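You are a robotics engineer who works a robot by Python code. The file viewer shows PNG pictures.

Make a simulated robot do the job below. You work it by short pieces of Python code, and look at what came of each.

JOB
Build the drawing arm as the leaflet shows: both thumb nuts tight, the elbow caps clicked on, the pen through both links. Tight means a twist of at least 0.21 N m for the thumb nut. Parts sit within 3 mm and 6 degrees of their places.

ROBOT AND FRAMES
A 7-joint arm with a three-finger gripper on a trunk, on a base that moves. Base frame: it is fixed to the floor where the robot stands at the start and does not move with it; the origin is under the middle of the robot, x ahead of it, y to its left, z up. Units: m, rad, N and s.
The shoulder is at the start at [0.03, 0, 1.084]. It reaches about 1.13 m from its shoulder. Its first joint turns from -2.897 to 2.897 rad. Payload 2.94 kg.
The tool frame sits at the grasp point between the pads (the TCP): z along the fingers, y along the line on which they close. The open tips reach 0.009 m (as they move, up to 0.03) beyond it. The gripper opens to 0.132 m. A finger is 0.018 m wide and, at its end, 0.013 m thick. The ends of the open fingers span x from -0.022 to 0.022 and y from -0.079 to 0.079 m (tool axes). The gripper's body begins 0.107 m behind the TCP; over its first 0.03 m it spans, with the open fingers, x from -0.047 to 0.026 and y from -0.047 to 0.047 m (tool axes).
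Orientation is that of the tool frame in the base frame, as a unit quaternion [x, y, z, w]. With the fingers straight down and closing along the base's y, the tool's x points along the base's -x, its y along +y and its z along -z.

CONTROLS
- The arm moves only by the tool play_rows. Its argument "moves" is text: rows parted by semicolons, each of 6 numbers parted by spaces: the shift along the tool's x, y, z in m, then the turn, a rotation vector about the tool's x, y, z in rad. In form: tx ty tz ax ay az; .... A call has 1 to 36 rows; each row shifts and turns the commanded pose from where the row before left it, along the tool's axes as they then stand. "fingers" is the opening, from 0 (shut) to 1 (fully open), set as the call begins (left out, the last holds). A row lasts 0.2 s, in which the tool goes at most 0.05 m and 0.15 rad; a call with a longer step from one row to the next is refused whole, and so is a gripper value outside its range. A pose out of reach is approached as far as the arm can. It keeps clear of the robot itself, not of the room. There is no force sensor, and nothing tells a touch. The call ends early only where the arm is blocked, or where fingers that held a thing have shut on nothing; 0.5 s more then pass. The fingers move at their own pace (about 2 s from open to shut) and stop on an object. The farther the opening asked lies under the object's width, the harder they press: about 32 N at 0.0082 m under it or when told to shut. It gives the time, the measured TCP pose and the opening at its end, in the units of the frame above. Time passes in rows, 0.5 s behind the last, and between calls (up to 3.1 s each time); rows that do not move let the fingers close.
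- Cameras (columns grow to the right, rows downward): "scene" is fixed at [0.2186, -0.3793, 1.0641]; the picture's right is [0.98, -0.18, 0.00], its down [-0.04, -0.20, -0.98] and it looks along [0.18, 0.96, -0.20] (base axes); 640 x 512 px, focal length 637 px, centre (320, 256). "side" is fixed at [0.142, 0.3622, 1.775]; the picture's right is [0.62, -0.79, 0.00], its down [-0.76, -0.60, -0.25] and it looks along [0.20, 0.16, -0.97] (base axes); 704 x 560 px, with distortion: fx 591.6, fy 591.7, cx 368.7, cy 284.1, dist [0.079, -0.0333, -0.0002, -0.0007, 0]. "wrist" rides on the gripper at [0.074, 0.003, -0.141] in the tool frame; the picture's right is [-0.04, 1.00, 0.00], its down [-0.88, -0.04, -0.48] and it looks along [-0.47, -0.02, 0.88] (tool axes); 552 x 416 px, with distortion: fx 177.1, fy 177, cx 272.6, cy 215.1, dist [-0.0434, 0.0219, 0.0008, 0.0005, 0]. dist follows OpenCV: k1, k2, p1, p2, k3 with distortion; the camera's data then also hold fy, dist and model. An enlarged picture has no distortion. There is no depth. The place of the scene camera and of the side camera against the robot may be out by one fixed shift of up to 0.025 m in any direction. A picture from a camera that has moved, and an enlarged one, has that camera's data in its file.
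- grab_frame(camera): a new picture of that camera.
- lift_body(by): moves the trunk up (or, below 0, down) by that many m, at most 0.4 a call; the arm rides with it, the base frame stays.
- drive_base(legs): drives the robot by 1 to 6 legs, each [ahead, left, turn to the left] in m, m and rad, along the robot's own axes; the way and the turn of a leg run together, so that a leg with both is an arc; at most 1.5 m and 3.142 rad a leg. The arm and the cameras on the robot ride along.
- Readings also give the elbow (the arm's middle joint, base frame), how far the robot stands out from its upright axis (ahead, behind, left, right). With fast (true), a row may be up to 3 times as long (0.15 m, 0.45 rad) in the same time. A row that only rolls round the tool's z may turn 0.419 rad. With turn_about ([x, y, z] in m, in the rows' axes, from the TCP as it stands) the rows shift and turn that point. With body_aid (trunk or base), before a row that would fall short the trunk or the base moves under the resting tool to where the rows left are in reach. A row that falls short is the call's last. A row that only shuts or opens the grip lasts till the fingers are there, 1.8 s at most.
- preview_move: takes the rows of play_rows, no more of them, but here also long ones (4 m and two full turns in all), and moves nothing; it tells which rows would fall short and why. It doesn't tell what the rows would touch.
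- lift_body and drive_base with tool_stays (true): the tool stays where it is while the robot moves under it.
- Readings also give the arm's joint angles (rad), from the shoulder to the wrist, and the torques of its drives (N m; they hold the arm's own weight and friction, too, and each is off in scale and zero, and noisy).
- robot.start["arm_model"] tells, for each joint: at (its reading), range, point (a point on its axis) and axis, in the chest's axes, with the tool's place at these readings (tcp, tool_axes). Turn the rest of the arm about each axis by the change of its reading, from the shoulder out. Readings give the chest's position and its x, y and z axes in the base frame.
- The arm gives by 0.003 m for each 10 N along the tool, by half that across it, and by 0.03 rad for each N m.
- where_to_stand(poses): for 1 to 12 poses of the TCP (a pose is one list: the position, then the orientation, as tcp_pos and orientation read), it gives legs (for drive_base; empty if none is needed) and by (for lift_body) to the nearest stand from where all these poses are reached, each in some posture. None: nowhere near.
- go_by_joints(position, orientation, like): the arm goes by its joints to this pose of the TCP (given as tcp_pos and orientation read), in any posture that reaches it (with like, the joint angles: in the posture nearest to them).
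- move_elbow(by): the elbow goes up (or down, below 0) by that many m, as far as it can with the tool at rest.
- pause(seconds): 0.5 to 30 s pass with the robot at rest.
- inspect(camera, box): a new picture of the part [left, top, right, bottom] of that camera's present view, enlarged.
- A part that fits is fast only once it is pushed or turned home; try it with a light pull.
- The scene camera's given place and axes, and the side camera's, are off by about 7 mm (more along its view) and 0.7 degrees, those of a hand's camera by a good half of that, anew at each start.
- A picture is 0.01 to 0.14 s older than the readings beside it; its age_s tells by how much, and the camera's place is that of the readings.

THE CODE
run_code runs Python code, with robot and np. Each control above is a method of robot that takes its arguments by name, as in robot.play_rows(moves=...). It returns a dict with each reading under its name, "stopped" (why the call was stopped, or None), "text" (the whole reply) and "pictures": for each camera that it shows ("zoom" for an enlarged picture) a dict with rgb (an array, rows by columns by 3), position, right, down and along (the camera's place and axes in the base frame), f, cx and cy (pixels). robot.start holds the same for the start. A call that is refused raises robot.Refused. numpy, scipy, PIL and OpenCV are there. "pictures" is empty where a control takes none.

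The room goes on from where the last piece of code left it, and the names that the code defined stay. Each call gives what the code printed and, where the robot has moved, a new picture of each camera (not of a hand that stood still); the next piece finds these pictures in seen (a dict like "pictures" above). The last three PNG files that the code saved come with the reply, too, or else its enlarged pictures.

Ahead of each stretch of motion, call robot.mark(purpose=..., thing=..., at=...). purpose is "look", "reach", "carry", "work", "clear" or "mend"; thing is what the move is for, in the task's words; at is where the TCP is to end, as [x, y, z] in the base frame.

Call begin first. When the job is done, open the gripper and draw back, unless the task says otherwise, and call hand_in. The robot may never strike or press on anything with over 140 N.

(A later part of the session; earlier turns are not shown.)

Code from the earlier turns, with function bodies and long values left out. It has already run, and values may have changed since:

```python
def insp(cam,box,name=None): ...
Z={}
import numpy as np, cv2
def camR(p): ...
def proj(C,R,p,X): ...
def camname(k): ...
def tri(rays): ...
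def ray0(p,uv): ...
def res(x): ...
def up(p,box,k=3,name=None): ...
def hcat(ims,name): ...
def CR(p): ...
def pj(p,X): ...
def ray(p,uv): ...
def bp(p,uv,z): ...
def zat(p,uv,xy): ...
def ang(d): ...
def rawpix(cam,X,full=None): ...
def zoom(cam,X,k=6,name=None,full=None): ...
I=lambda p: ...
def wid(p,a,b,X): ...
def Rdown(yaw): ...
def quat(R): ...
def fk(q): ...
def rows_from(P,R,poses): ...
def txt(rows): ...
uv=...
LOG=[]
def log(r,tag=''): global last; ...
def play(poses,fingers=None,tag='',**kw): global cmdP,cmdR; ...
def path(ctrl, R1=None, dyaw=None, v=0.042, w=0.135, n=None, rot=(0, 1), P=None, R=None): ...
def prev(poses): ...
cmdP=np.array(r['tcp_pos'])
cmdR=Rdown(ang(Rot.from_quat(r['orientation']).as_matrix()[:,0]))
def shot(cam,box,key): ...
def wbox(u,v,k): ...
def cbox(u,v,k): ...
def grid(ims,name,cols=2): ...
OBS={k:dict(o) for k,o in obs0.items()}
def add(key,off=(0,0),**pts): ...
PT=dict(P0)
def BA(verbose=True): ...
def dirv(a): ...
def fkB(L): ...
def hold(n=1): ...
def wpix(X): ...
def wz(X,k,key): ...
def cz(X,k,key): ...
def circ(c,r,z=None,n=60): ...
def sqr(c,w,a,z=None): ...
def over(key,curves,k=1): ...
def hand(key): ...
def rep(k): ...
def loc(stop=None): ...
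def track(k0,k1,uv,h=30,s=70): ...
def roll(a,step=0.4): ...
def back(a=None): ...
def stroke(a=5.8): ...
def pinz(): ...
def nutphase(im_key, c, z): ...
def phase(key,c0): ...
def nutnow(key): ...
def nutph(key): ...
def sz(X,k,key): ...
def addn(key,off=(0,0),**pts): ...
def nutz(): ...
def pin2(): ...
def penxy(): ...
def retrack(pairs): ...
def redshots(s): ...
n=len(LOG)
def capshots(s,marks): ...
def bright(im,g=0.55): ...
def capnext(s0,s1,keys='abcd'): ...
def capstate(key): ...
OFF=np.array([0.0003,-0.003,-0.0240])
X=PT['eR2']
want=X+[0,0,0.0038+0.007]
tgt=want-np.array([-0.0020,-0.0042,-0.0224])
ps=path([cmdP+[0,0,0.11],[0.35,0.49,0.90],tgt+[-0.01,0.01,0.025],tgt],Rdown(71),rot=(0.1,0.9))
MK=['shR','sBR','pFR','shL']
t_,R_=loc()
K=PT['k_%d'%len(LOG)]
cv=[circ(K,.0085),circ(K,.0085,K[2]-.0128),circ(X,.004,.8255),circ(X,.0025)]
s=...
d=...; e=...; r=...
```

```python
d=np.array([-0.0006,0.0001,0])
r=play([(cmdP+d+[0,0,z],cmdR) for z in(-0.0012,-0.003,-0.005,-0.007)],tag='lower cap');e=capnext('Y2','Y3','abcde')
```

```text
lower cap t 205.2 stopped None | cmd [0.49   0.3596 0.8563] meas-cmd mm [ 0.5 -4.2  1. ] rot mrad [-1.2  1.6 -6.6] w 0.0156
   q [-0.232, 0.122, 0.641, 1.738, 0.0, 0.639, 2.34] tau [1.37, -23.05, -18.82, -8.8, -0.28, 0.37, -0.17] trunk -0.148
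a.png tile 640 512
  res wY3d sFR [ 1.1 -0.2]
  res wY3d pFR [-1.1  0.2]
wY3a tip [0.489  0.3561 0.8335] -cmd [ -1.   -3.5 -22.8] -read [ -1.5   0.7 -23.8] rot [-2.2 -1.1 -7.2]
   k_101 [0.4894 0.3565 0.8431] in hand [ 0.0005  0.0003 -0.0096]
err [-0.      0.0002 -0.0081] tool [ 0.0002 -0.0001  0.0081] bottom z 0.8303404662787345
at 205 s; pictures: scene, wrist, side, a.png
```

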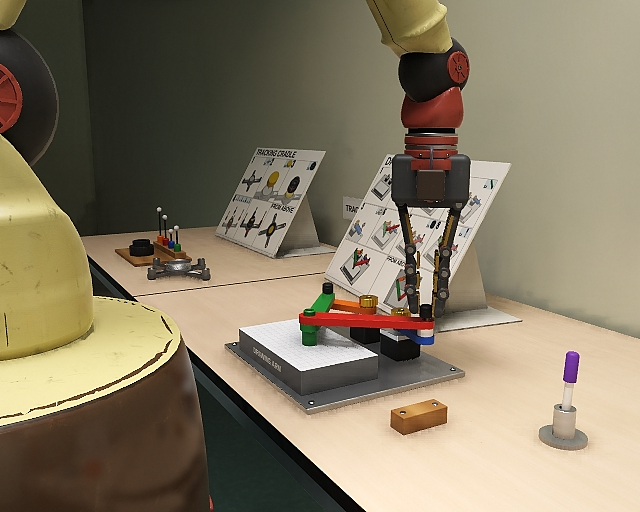

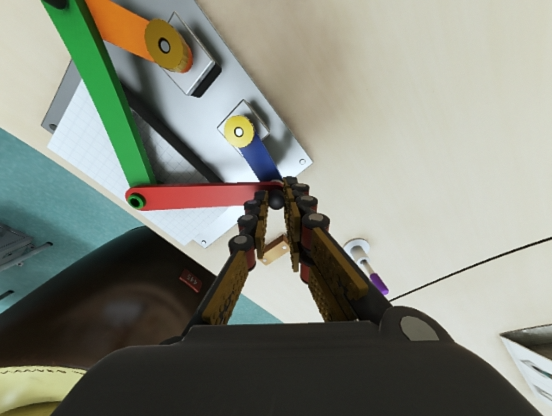

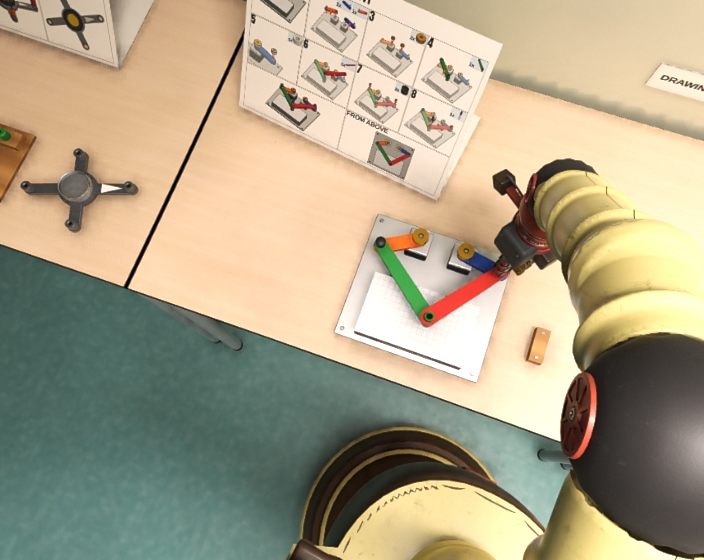

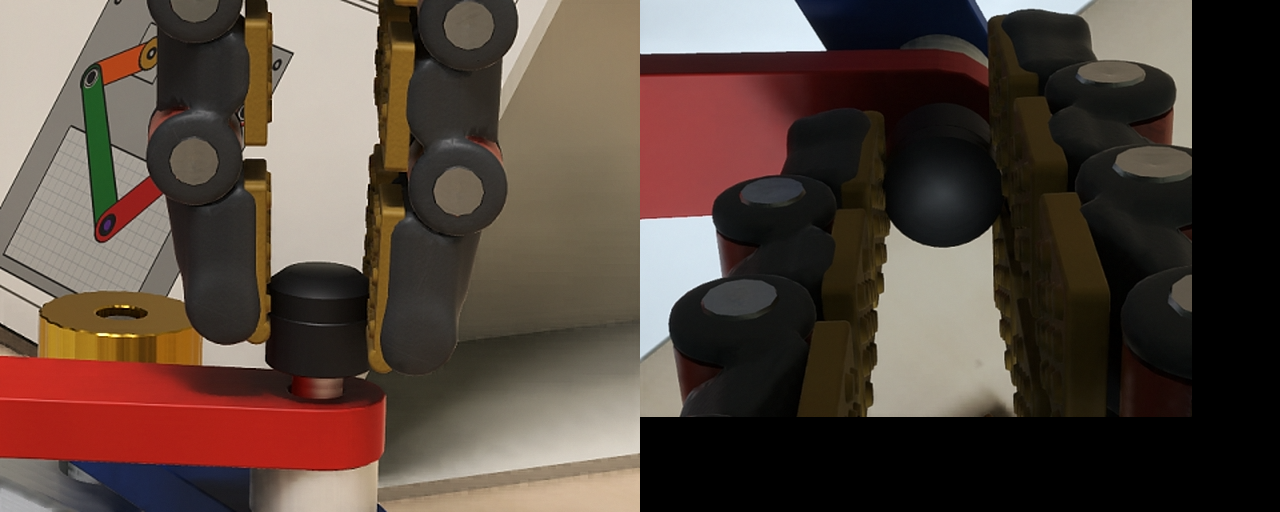

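```python
robot.mark(purpose='work',thing='elbow cap',at=(cmdP-[0,0,0.004]).tolist())
tau_free=np.array(LOG[-2]['joint torques']);cmd_free=cmdP.copy()
REF=dict(key='cY3',cap=np.array(OBS['cY3']['k_101']),hinge=(194,162),K=PT['k_101'].copy())
r=play([(cmdP+[0,0.0005,z],cmdR) for z in(-0.0025,-0.005,-0.0075,-0.010,-0.012)],tag='press cap')
a=bright(capstate('cY4'),0.7)
zc=zat(Z['cY4'],track('cY3','cY4',REF['cap']+[0,8],26,50)-[0,8],X)[2]-zat(Z['cY3'],REF['cap'],X)[2]
if zc<-0.0038:
    r=play([(cmdP+[0,0,z],cmdR) for z in(0.004,0.008,0.0105)],tag='pull cap')
    grid([a,bright(capstate('cY5'),0.7)],'a.png')
else: a.save('a.png')
```

```text
press cap t 206.3 stopped None | cmd [0.49   0.3601 0.8443] meas-cmd mm [ 0.4 -4.5 10. ] rot mrad [-3.3 -2.3 -3.8] w 0.0156
   q [-0.234, 0.134, 0.644, 1.73, -0.003, 0.632, 2.347] tau [-0.61, -13.93, -11.13, -4.97, 0.11, -0.59, -0.15] trunk -0.148
   cap bottom 0.8264  cap moved -3.96  hand moved -4.04  order -12.00 mm  dtau [-0.1  9.3  8.8  5.3  0.1 -0.7 -0.1]
pull cap t 207.1 stopped None | cmd [0.49   0.3601 0.8548] meas-cmd mm [ 0.5 -4.4 -0.4] rot mrad [-4.   2.1 -3.8] w 0.0156
   q [-0.234, 0.127, 0.644, 1.735, -0.003, 0.634, 2.346] tau [-0.82, -25.83, -21.71, -10.39, 0.12, 0.71, -0.14] trunk -0.148
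   cap bottom 0.8264  cap moved -3.90  hand moved -3.90  order -1.50 mm  dtau [-0.3 -2.6 -1.8 -0.1  0.1  0.6 -0.1]
a.png tile 640 512
at 207 s; pictures: scene, wrist, side, a.png
```

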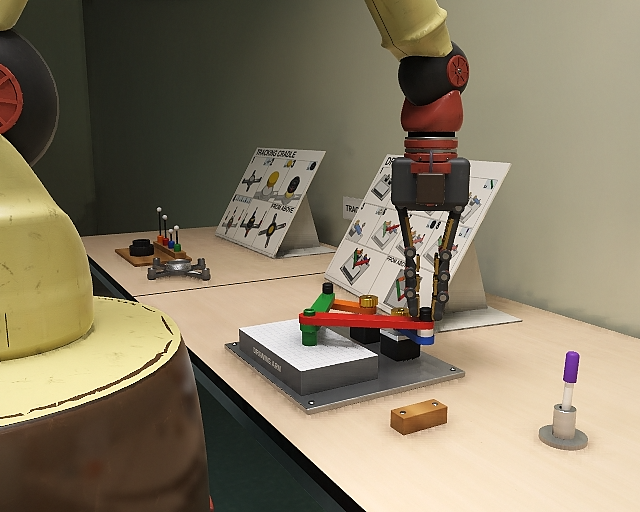

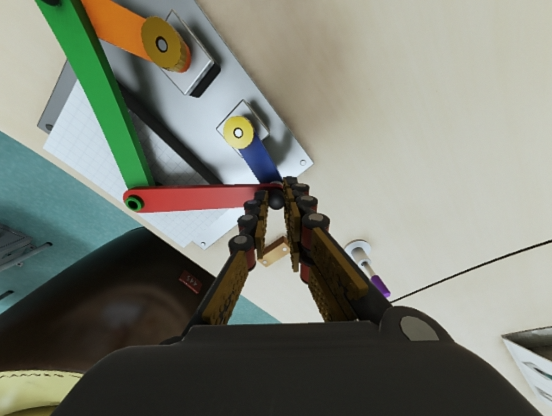

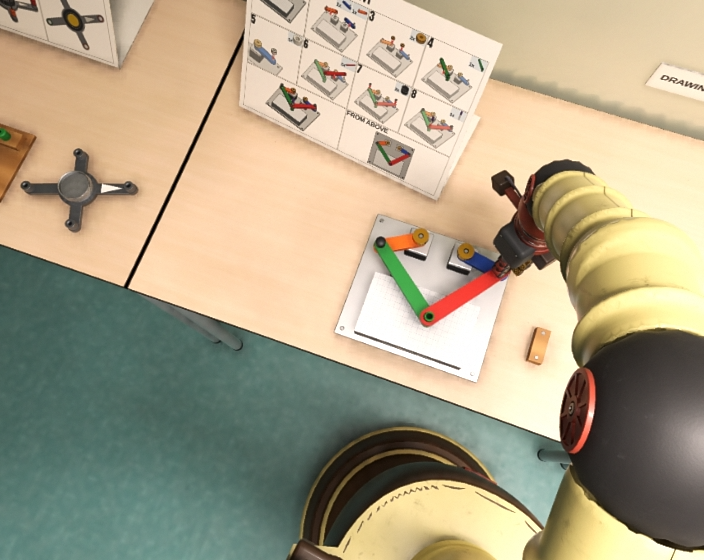

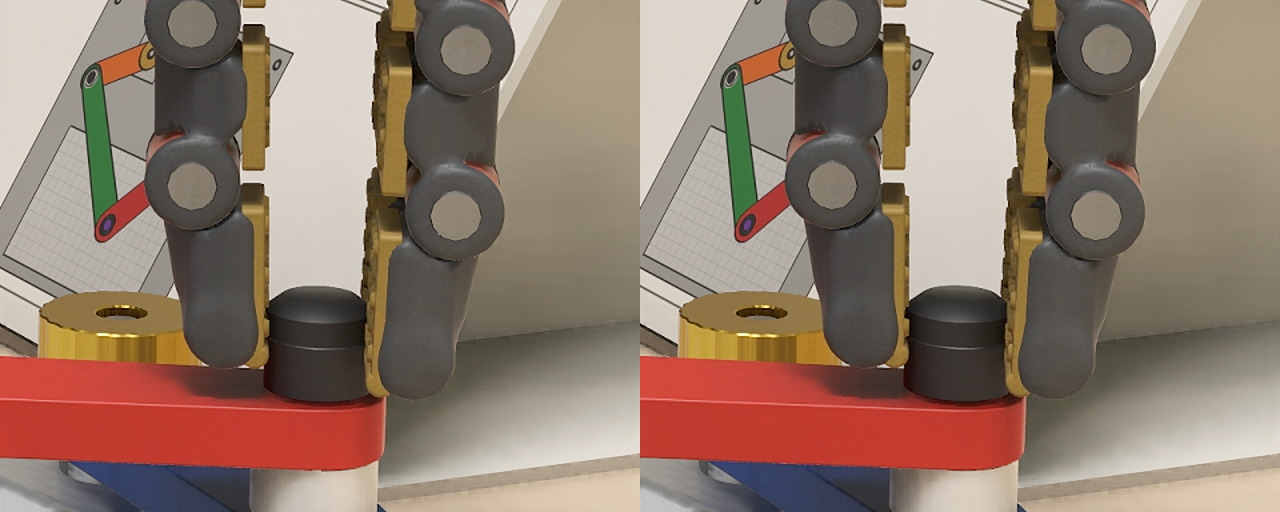

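```python
for key,u,v0,E in(('cZ4',316,325,PT['eL2']),('cZ6',316,329,PT['eL2']),('cY5',315,348,PT['eR2'])):
    g=Z[key]['rgb'][v0-8:v0+9,u-8:u+9].astype(float).mean((1,2));w=np.clip(g-np.median(g)-0.4*(g.max()-np.median(g)),0,None);v=v0-8+(w*np.arange(17)).sum()/w.sum()+.5
    C=CR(Z[key])[0];dv=(E-C)[:2];dv/=np.linalg.norm(dv)
    print(key,round(v,2),'groove over pin top mm',(zat(Z[key],(u,v),E[:2]-0.0085*dv)[2]-E[2])*1e3)
grid([cz(PT['pen']-[0,0,0.035],6,'cPen'),cz(PT['boss'],10,'cBoss')],'a.png')
grid([wz(PT['pen']-[0,0,0.04],6,'wPen'),sz(PT['boss'],14,'sBoss')],'b.png')
```

```text
cZ4 325.78 groove over pin top mm 0.6419407506261798
cZ6 329.88 groove over pin top mm -0.16139344499777053
cY5 348.34 groove over pin top mm -0.19427355356504972
a.png tile 640 512
b.png tile 704 563
at 207 s; pictures: a.png, b.png
```

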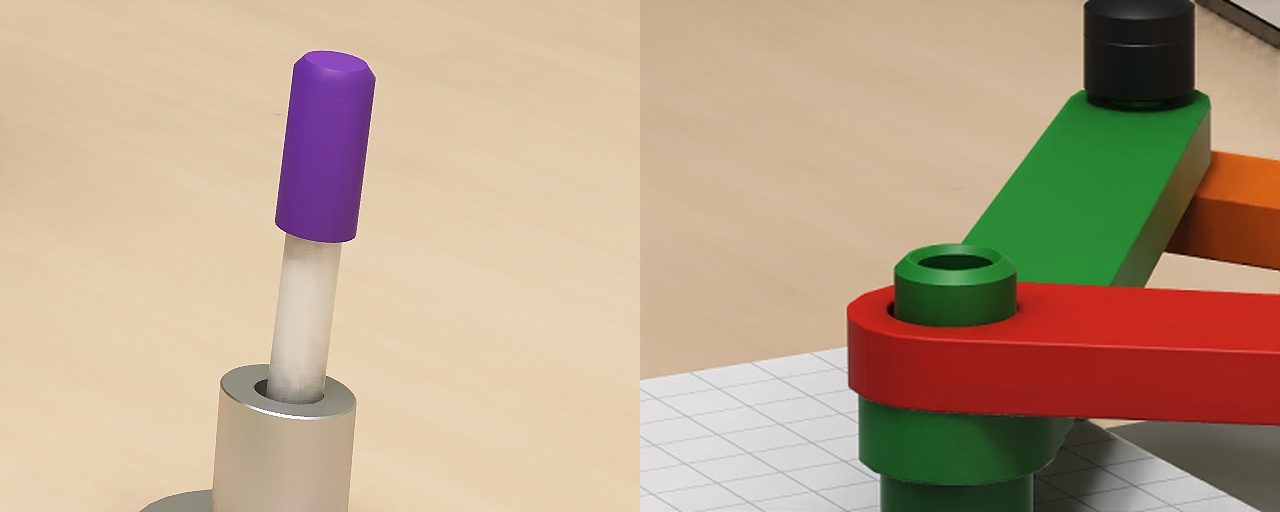

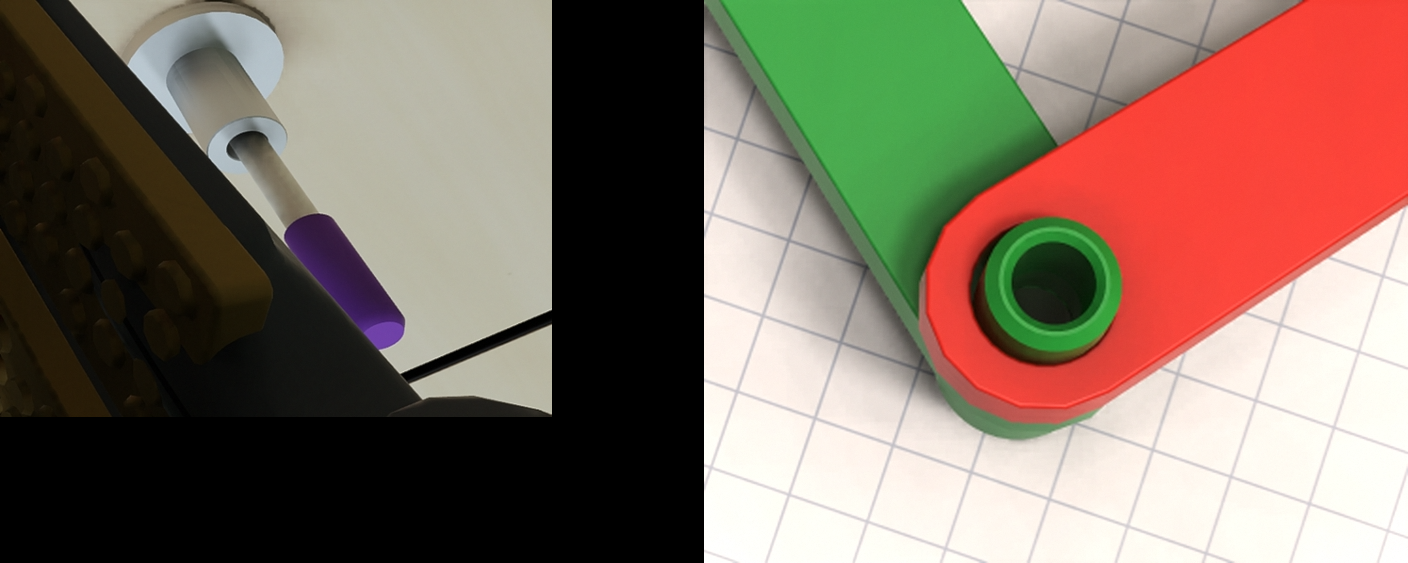

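```python
def groove(key,u,v0,E):
    g=Z[key]['rgb'][v0-8:v0+9,u-8:u+9].astype(float).mean((1,2));w=np.clip(g-np.median(g)-0.4*(g.max()-np.median(g)),0,None);v=v0-8+(w*np.arange(17)).sum()/w.sum()+.5
    C=CR(Z[key])[0];dv=(E-C)[:2];dv/=np.linalg.norm(dv)
    return (zat(Z[key],(u,v),E[:2]-0.0085*dv)[2]-E[2])*1e3
gL=groove('cBoss',500,45,PT['eL2']);print('left cap now',gL)
PT['boss']=tri([ray(Z['cBoss'],(955.5-640,259.5)),ray(Z['sBoss'],(1054-704,281.5))]);print(PT['boss'],PT['pen'])
assert abs(gL+0.17)<0.35
robot.mark(purpose='clear',thing='elbow cap',at=(cmdP+[0,0,0.025]).tolist())
r=play(hold(),fingers=0.032/0.132,tag='release cap')
OFF=np.array([-0.002,-0.003,-0.0226])
want=PT['pen']+[-0.0004,0.0002,0];want[2]=0.8185
tgt=want-OFF
robot.mark(purpose='reach',thing='pen',at=tgt.tolist())
ps=path([cmdP+[0,0,0.025],cmdP+[0.003,-0.006,0.04],tgt+[-0.003,0.006,0.055],tgt+[0,0,0.03],tgt],Rdown(71));prev(ps)
r=play(ps,tag='to pen')
grid([cz(want+[0,0,0.012],5.5,'cP1'),wz(want+[0,0,0.02],5,'wP1a')],'a.png')
grid([wz(PT['sBR'],5,'wP1c'),wz(PT['sFR'],5,'wP1d')],'c.png')
```

```text
left cap now 0.9994748166726186
[0.3486 0.4069 0.8323] [0.5786 0.1722 0.8405]
Traceback (most recent call last):
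  File "code103", line 8, in <module>
    assert abs(gL+0.17)<0.35
           ^^^^^^^^^^^^^^^^^
AssertionError
at 207 s; pictures: none, as the robot has not moved
```

```python
EL=PT['eL2'];cz(EL+[0,0,0.012],8,'cL9')
crop=(230,240,410,400)
grid([bright(up(Z[k],crop,3),0.55) for k in('cZ3','cZ4','cZ6','cL9')],'a.png')
sz(EL,14,'sL9').save('b.png')
print(groove('cL9',318,324,EL))
```

```text
a.png tile 540 480
1.0287255193514033
at 207 s; pictures: a.png, b.png
```

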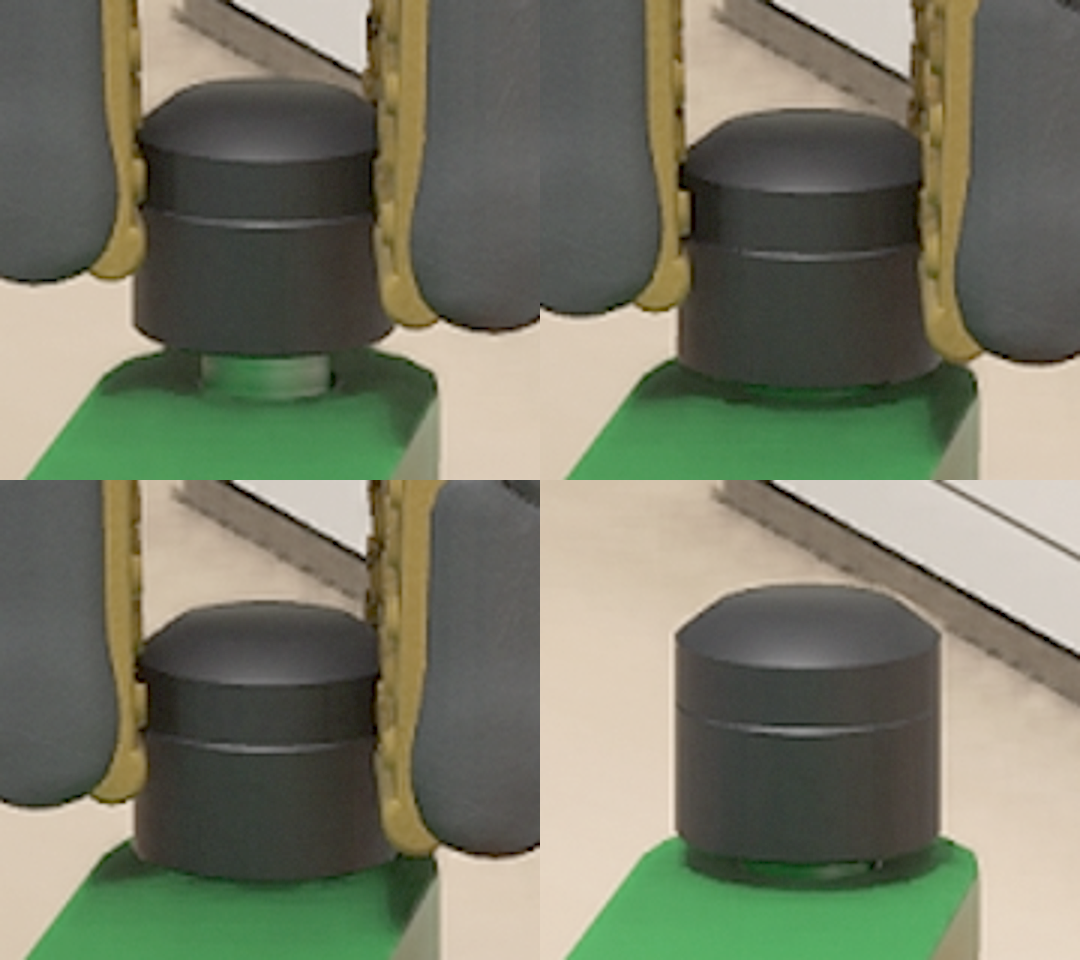

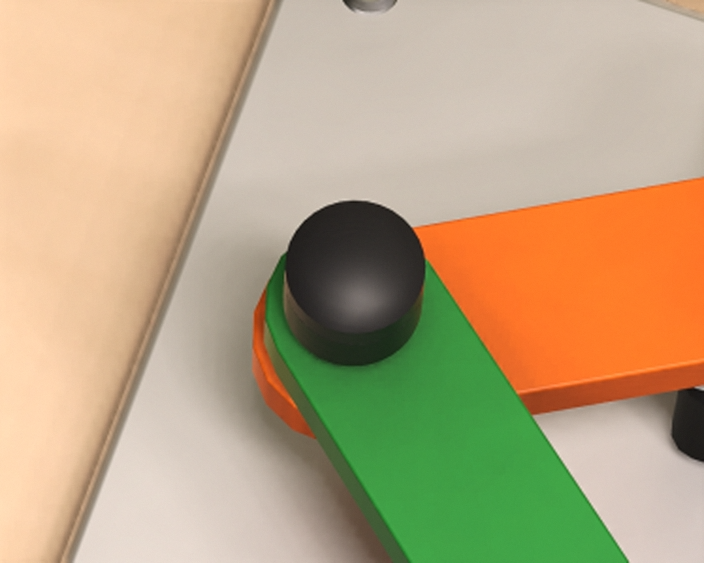

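```python
r=play([(cmdP+[0,0,z],cmdR) for z in(-0.002,-0.0032)],tag='ease pull')
a=bright(capstate('cY6'),0.7);print(groove('cY6',315,348,X))
robot.mark(purpose='clear',thing='elbow cap',at=(cmdP+[0,0,0.025]).tolist())
r=play(hold(),fingers=0.032/0.132,tag='release cap')
cz(X+[0,0,0.012],8,'cY7');print(groove('cY7',315,345,X))
grid([a,bright(I(Z['cY7']),0.7)],'a.png')
```

```text
ease pull t 207.7 stopped None | cmd [0.49   0.3601 0.8516] meas-cmd mm [ 0.4 -4.5  2.8] rot mrad [-4.4 -0.7 -5. ] w 0.0156
   q [-0.234, 0.126, 0.644, 1.737, -0.003, 0.63, 2.347] tau [-1.01, -22.18, -19.05, -9.2, 0.25, 0.41, -0.14] trunk -0.148
   cap bottom 0.8264  cap moved -3.92  hand moved -3.98  order -4.70 mm  dtau [-0.5  1.1  0.9  1.1  0.2  0.3 -0.1]
-0.2249438343456811
release cap t 208.5 stopped None | cmd [0.49   0.3601 0.8516] meas-cmd mm [-0.9 -4.3  2.4] rot mrad [-3.9  2.1 -5. ] w 0.0318
   q [-0.236, 0.127, 0.646, 1.737, -0.007, 0.632, 2.349] tau [-0.47, -22.89, -20.25, -10.5, -0.02, 0.17, -0.08] trunk -0.148
-0.17003565449857927
a.png tile 640 512
at 209 s; pictures: scene, wrist, side, a.png
```

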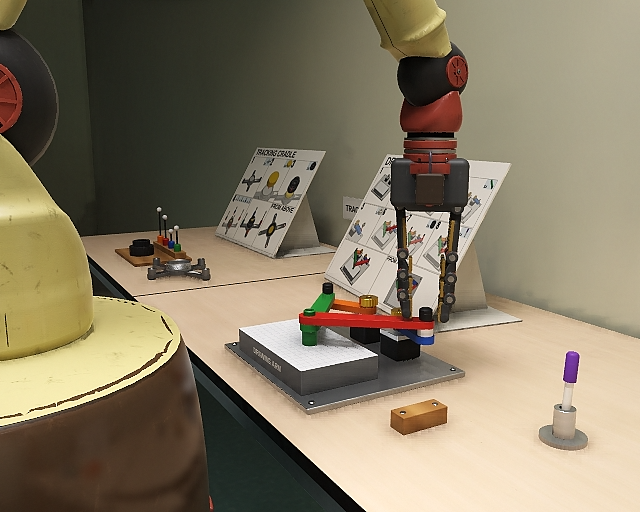

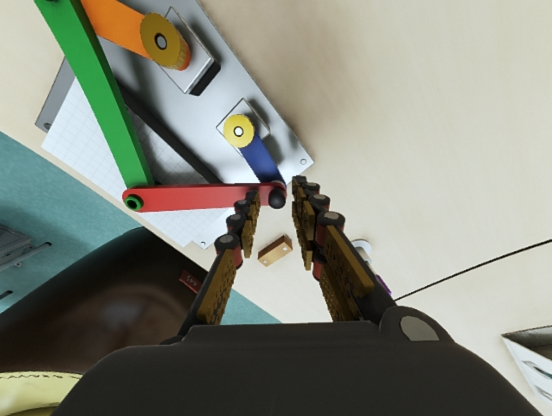

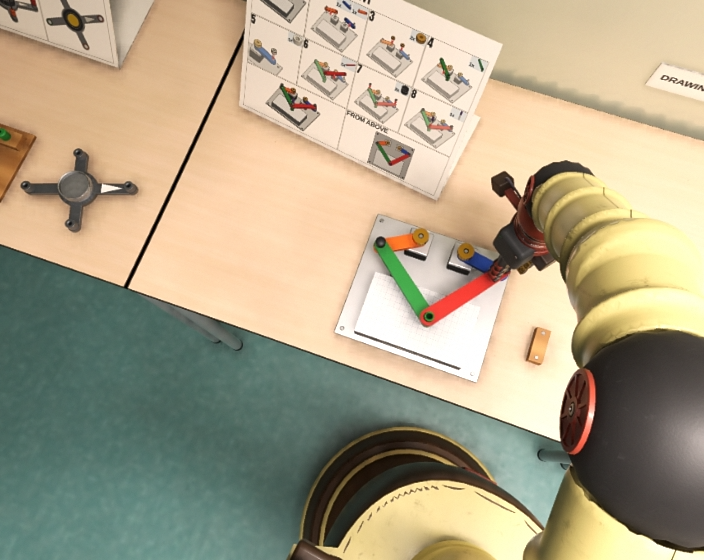

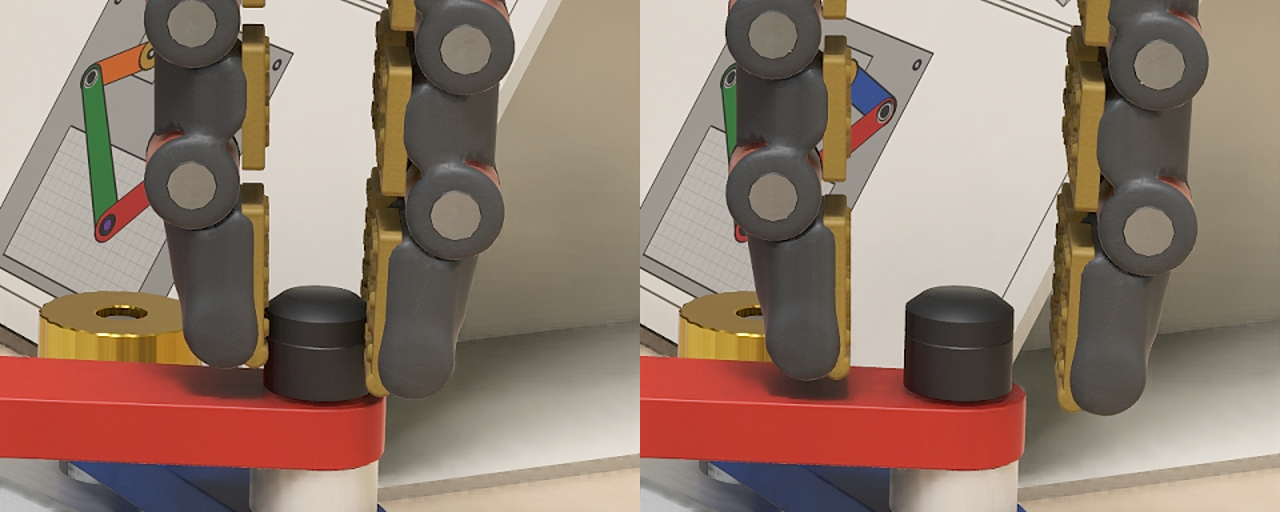

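```python
X=PT['eL2'];ER=PT['eR2']
tgt=np.array([0.4025,0.5508,0.8450])
robot.mark(purpose='mend',thing='elbow cap',at=tgt.tolist())
ps=path([cmdP+[0,0,0.025],cmdP+[-0.003,0.006,0.036],tgt+[0.003,-0.008,0.042],tgt+[0,0,0.025],tgt],Rdown(80),rot=(0.15,0.85));prev(ps)
r=play(ps,tag='back to left cap')
MK=['shL','sBL','pFL','eR2']
grid(capshots('M0',MK)[:3],'b.png')
cz(ER+[0,0,0.012],8,'cY8');print('right cap',groove('cY8',315,345,ER),'left cap',groove('cM0',318,324,X))
```

```text
9 every row is in reach
back to left cap t 210.7 stopped None | cmd [0.4025 0.5508 0.845 ] meas-cmd mm [ 3.1 -3.2  1.6] rot mrad [-1.3  1.5 -5.3] w 0.0318
   q [-0.632, 0.232, 0.616, 1.621, 0.0, 0.67, 2.585] tau [-0.24, -26.78, -20.59, -10.32, 0.1, 0.01, -0.15] trunk -0.148
a.png tile 640 512
b.png tile 552 417
right cap -0.15971926747859744 left cap 1.0261306570804596
at 211 s; pictures: scene, wrist, side, a.png, b.png
```

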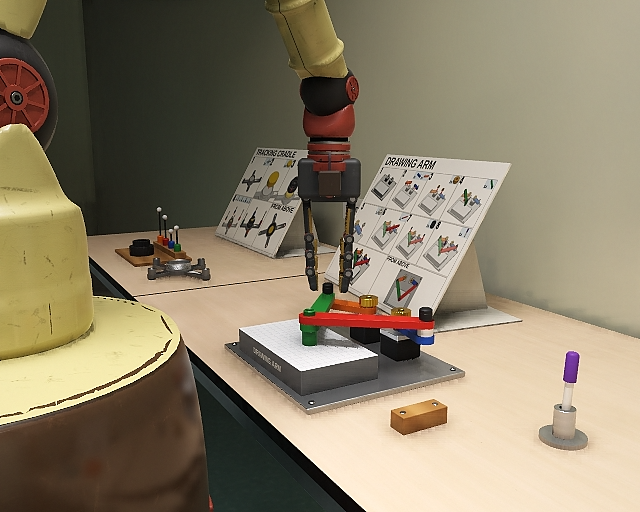

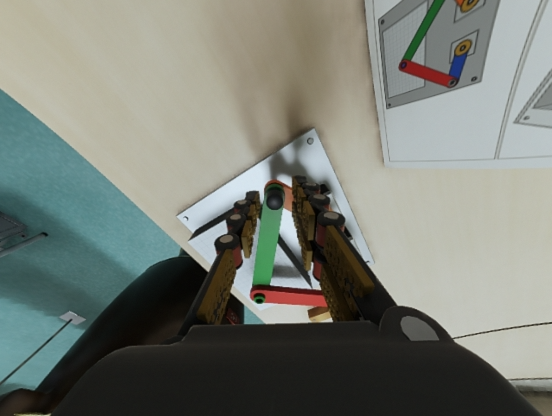

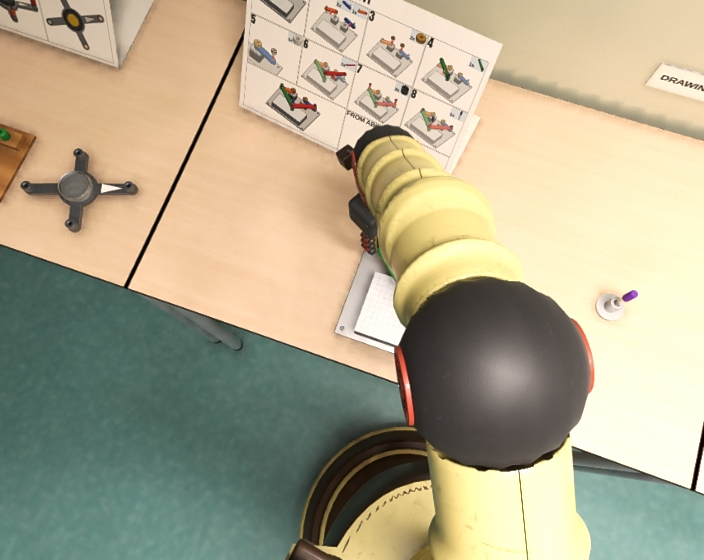

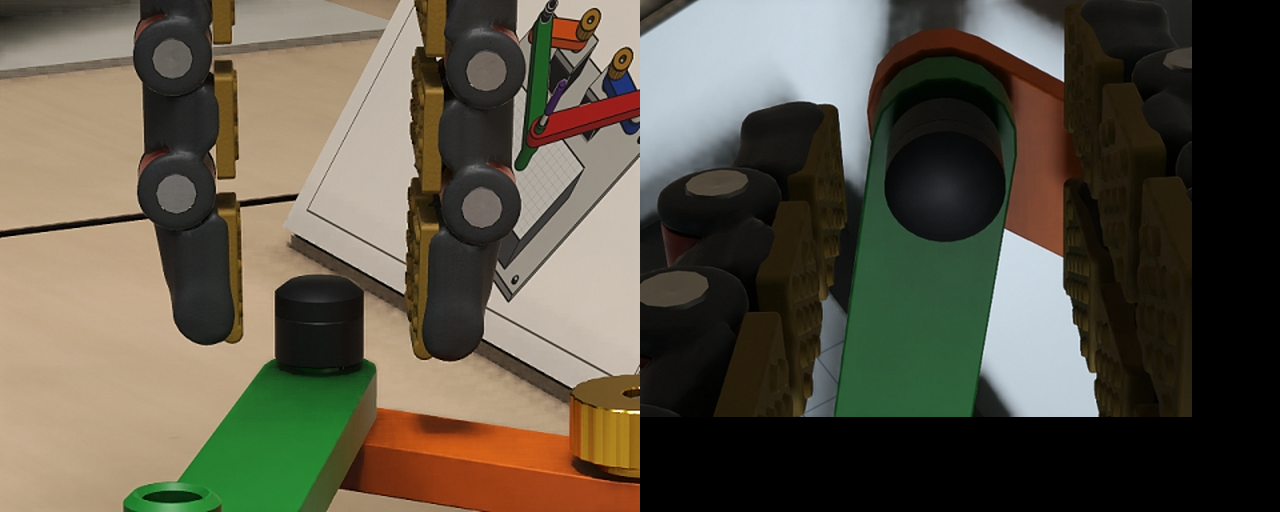

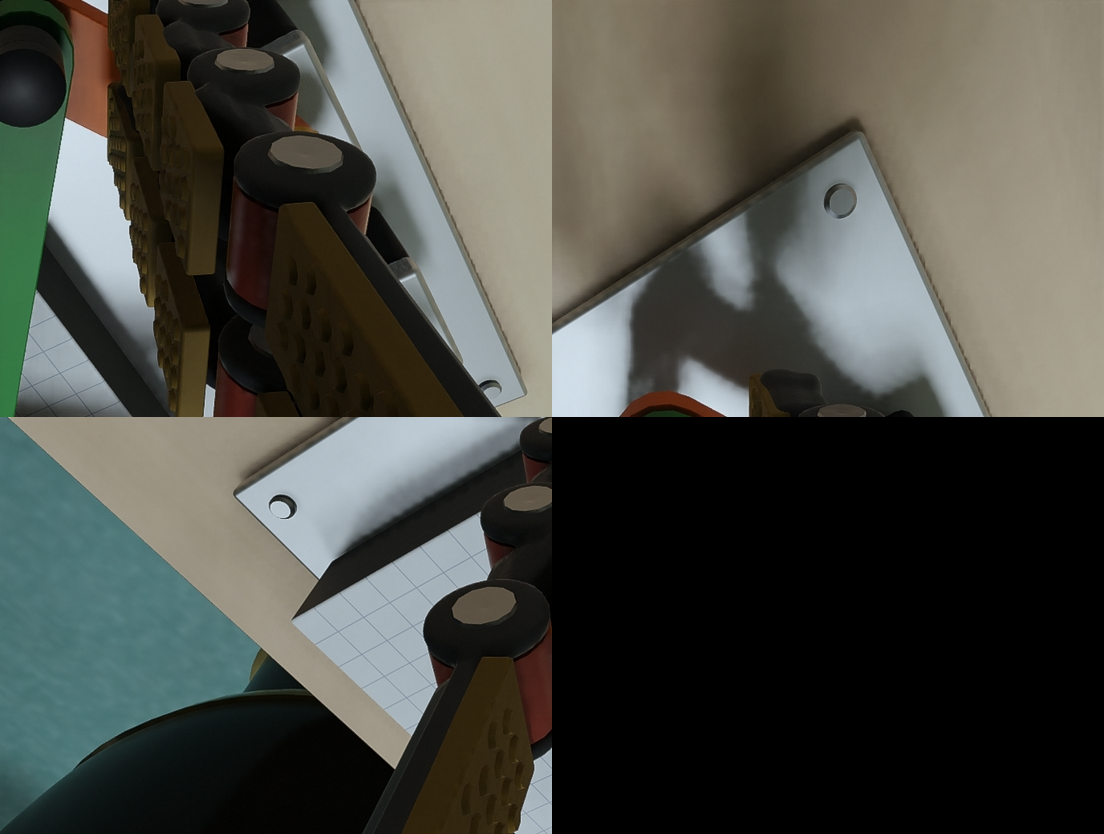

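```python
addn('wM0a',(640,0),k_=(945,186.5));addn('cM0',k_=(319.3,292.5));addn('wM0c',(552,0),sBL=(841.5,201.5));addn('wM0d',(0,417),sFL=(280.5,510),pFL=(292,619.5))
t_,R_=loc();K=PT['k_%d'%len(LOG)].copy();e=R_.T@(K-t_)
d=cmdR@(e-[0.0003,0.0005,-0.009]);print(d);assert np.linalg.norm(d)<0.004
r=play([(cmdP+d,cmdR)]*6,fingers=0.0,tag='regrip cap')
a=bright(cz(X+[0,0,0.012],8,'cM1'),0.7);print(groove('cM1',318,324,X))
tau_free=np.array(LOG[-2]['joint torques']);cmd_free=cmdP.copy()
REF=dict(key='cM1',cap=np.array([319.,292.5]),hinge=tuple(track('cZ3','cM1',(212,184),30,50)),K=K)
r=play([(cmdP+[0,0,z],cmdR) for z in(0.001,0.002)],tag='pull cap')
grid([a,bright(capstate('cM2'),0.7)],'a.png')
```

```text
res wM0d sFL [ 0.9 -1.3]
  res wM0d pFL [-0.7  1.1]
wM0a tip [0.4027 0.5475 0.8221] -cmd [  0.2  -3.3 -22.9] -read [ -2.9  -0.1 -24.5] rot [-0.8  0.4 -6.4]
   k_106 [0.4013 0.5473 0.8301] in hand [-0.0004 -0.0013 -0.008 ]
[-0.0019 -0.0004 -0.001 ]
regrip cap t 212.0 stopped None | cmd [0.4006 0.5504 0.844 ] meas-cmd mm [ 2.5 -3.8  0.3] rot mrad [-2.6  3.1 -5.3] w 0.0156
   q [-0.634, 0.23, 0.616, 1.623, 0.0, 0.668, 2.587] tau [-0.17, -26.12, -20.85, -10.48, 0.06, 0.06, -0.16] trunk -0.148
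1.1380556060330838
pull cap t 212.6 stopped None | cmd [0.4006 0.5504 0.846 ] meas-cmd mm [ 0.7 -2.8  0.5] rot mrad [-2.8  0.2 -5.3] w 0.0156
   q [-0.635, 0.229, 0.616, 1.625, 0.0, 0.67, 2.588] tau [-0.56, -25.65, -20.84, -10.35, 0.04, 0.19, -0.09] trunk -0.148
   cap bottom 0.8186  cap moved 1.38  hand moved 1.32  order 2.00 mm  dtau [-0.3  1.1 -0.2 -0.  -0.1  0.2  0.1]
a.png tile 640 512
at 213 s; pictures: scene, wrist, side, a.png
```

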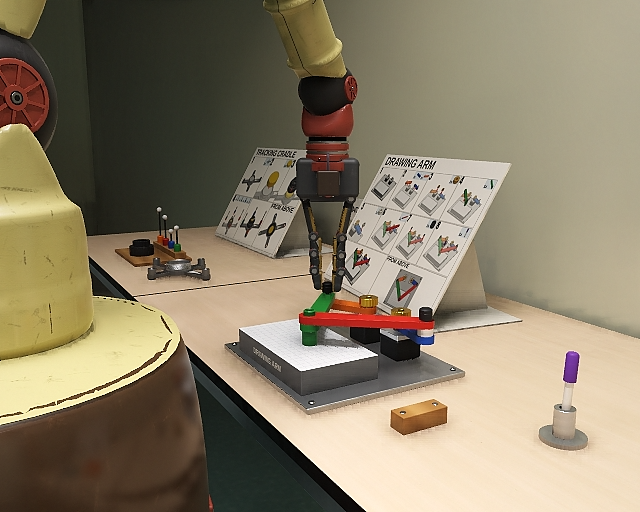

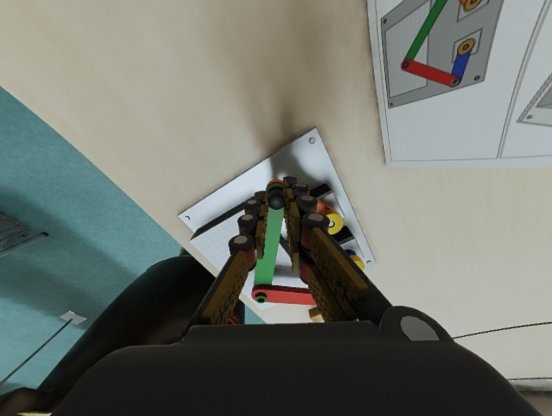

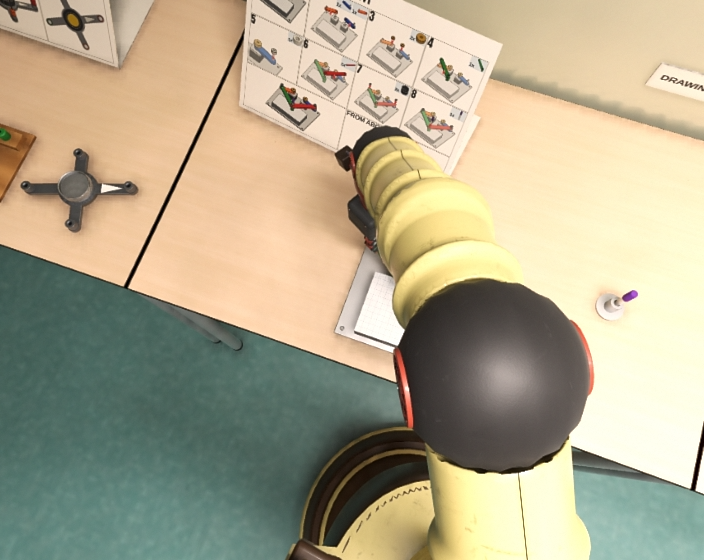

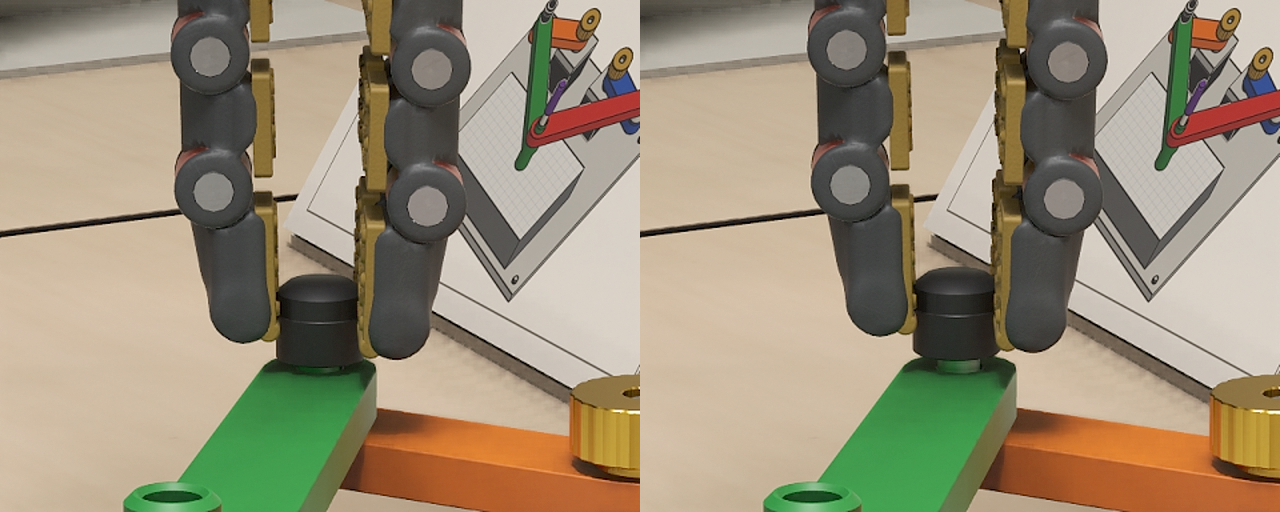

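```python
r=play([(cmdP+[0.0003,0,z],cmdR) for z in(0.003,0.006,0.008)],tag='lift cap clear')
grid(capshots('M3',MK)[:3],'b.png')
retrack([('wZ2'+c,'wM3'+c) for c in 'bcd'])
n=len(LOG);uv=np.array(OBS['cZ2']['k_90']);OBS['cM3']={'k_%d'%n:tuple(track('cZ2','cM3',uv+[0,12],30,60)-[0,12])}
uv=np.array(OBS['wZ2a']['k_90']);OBS['wM3a']={'k_%d'%n:tuple(track('wZ2a','wM3a',uv+[0,30],40,40)-[0,30])}
t_,R_=loc();K=PT['k_%d'%n];print('err',X-K,'bottom',K[2]-.0128)
```

```text
lift cap clear t 213.5 stopped None | cmd [0.4009 0.5504 0.854 ] meas-cmd mm [ 1.6 -3.7  0.8] rot mrad [-2.6  3.1 -5.3] w 0.0156
   q [-0.634, 0.218, 0.609, 1.627, 0.0, 0.686, 2.587] tau [-0.01, -25.57, -20.82, -10.9, 0.08, 0.16, -0.14] trunk -0.148
a.png tile 640 512
b.png tile 552 417
Traceback (most recent call last):
  File "code108", line 4, in <module>
    retrack([('wZ2'+c,'wM3'+c) for c in 'bcd'])
    ~~~~~~~^^^^^^^^^^^^^^^^^^^^^^^^^^^^^^^^^^^^
  File "code84", line 13, in retrack
    else: OBS[k1][nme]=tuple(track(k0,k1,uv,min(h,20),50))
                             ~~~~~^^^^^^^^^^^^^^^^^^^^^^^
  File "code43", line 7, in track
    return np.array([l+i+h+sub(*m[j,i-1:i+2])+uv[0]-u,t+j+h+sub(*m[j-1:j+2,i])+uv[1]-v])
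                                                            ~~~^^^^^^^^^^^^^^^
TypeError: track.<locals>.<lambda>() missing 1 required positional argument: 'r'
at 214 s; pictures: scene, wrist, side, a.png, b.png
```

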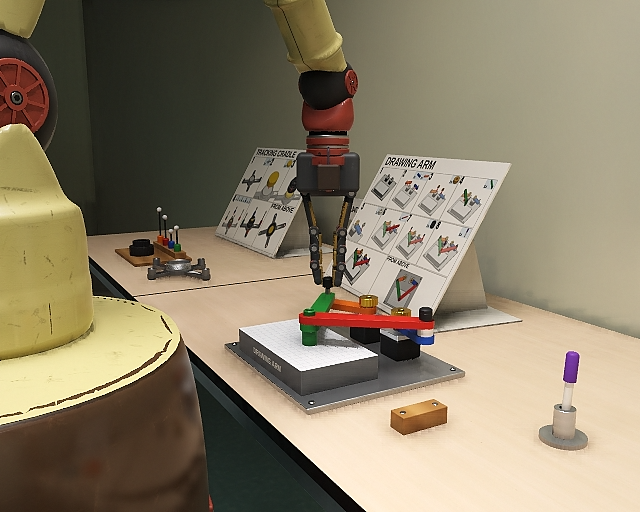

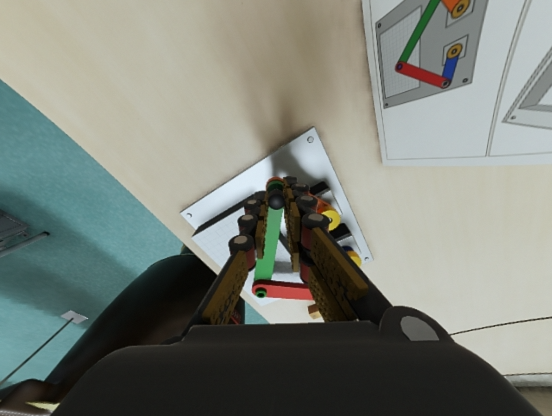

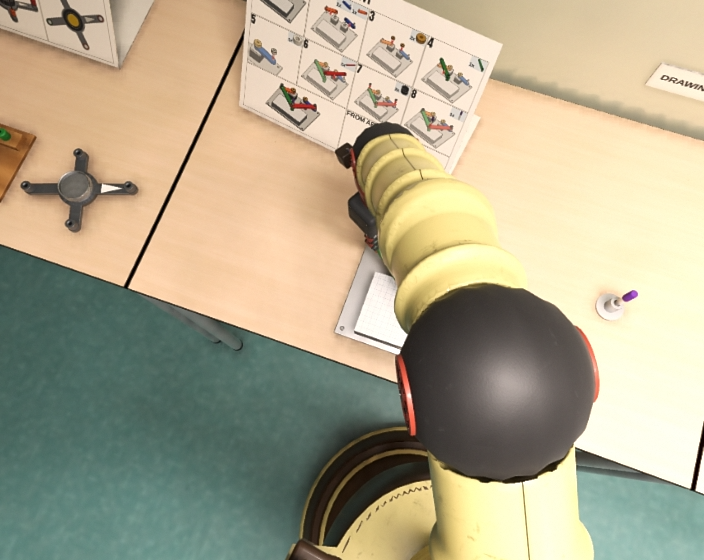

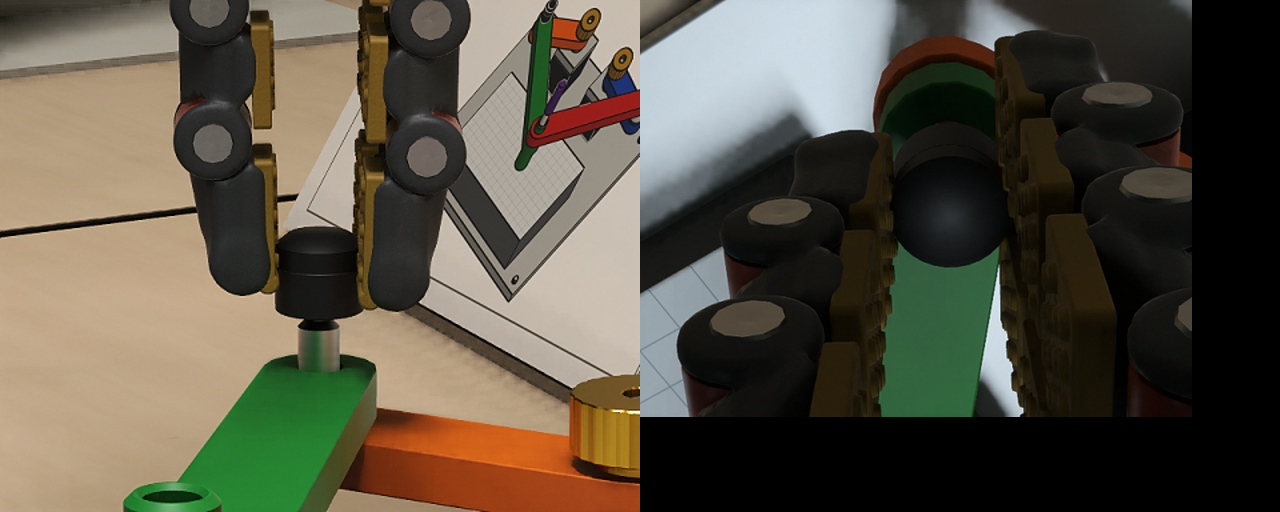

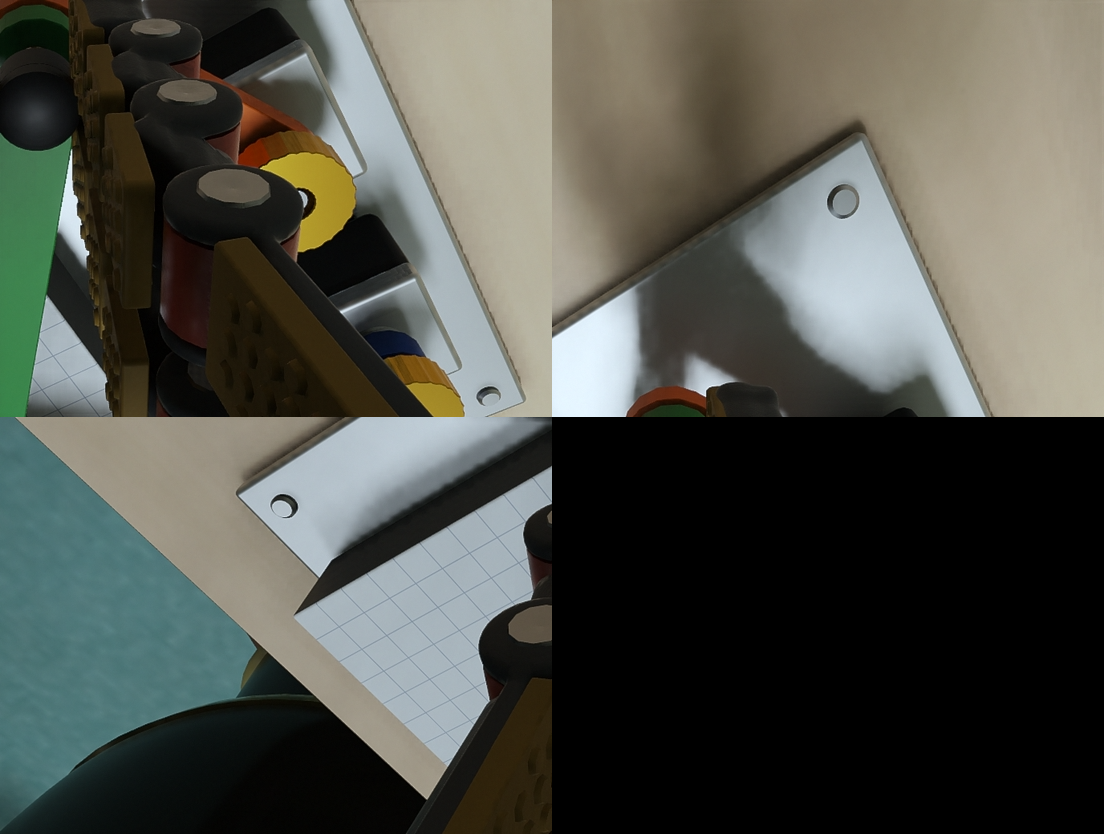

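```python
r=play([(cmdP+[0.0001,0,z],cmdR) for z in(-0.002,-0.005,-0.008)],tag='lower cap');a=bright(capstate('cM4'),0.7)
g=groove('cM4',317,315,X);print(g)
if g<3.8:
    robot.mark(purpose='work',thing='elbow cap',at=(cmdP-[0,0,0.003]).tolist())
    r=play([(cmdP+[0,0,z],cmdR) for z in(-0.003,-0.006,-0.009,-0.0115)],tag='press cap')
    grid([a,bright(capstate('cM5'),0.7)],'a.png');print(groove('cM5',317,328,X))
else:a.save('a.png')
```

```text
lower cap t 214.5 stopped None | cmd [0.401  0.5504 0.846 ] meas-cmd mm [ 1.1 -3.7  0.3] rot mrad [-1.3  1.5 -5.3] w 0.0156
   q [-0.632, 0.225, 0.616, 1.627, 0.002, 0.668, 2.585] tau [0.73, -25.97, -19.72, -8.91, -0.17, 0.58, -0.13] trunk -0.148
   cap bottom 0.8186  cap moved 1.31  hand moved 1.21  order 2.00 mm  dtau [ 1.   0.8  0.9  1.4 -0.3  0.6  0. ]
2.425543627902038
press cap t 215.4 stopped None | cmd [0.401  0.5504 0.8345] meas-cmd mm [ 2.5 -3.1  9.2] rot mrad [-2.6  3.1 -5.3] w 0.0156
   q [-0.634, 0.241, 0.616, 1.614, 0.0, 0.67, 2.585] tau [0.29, -17.14, -14.71, -7.74, -0.2, -1.26, -0.09] trunk -0.148
   cap bottom 0.8159  cap moved -1.37  hand moved -1.38  order -9.50 mm  dtau [ 0.5  9.6  5.9  2.6 -0.3 -1.3  0.1]
a.png tile 640 512
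-0.18775028591644372
at 215 s; pictures: scene, wrist, side, a.png
```

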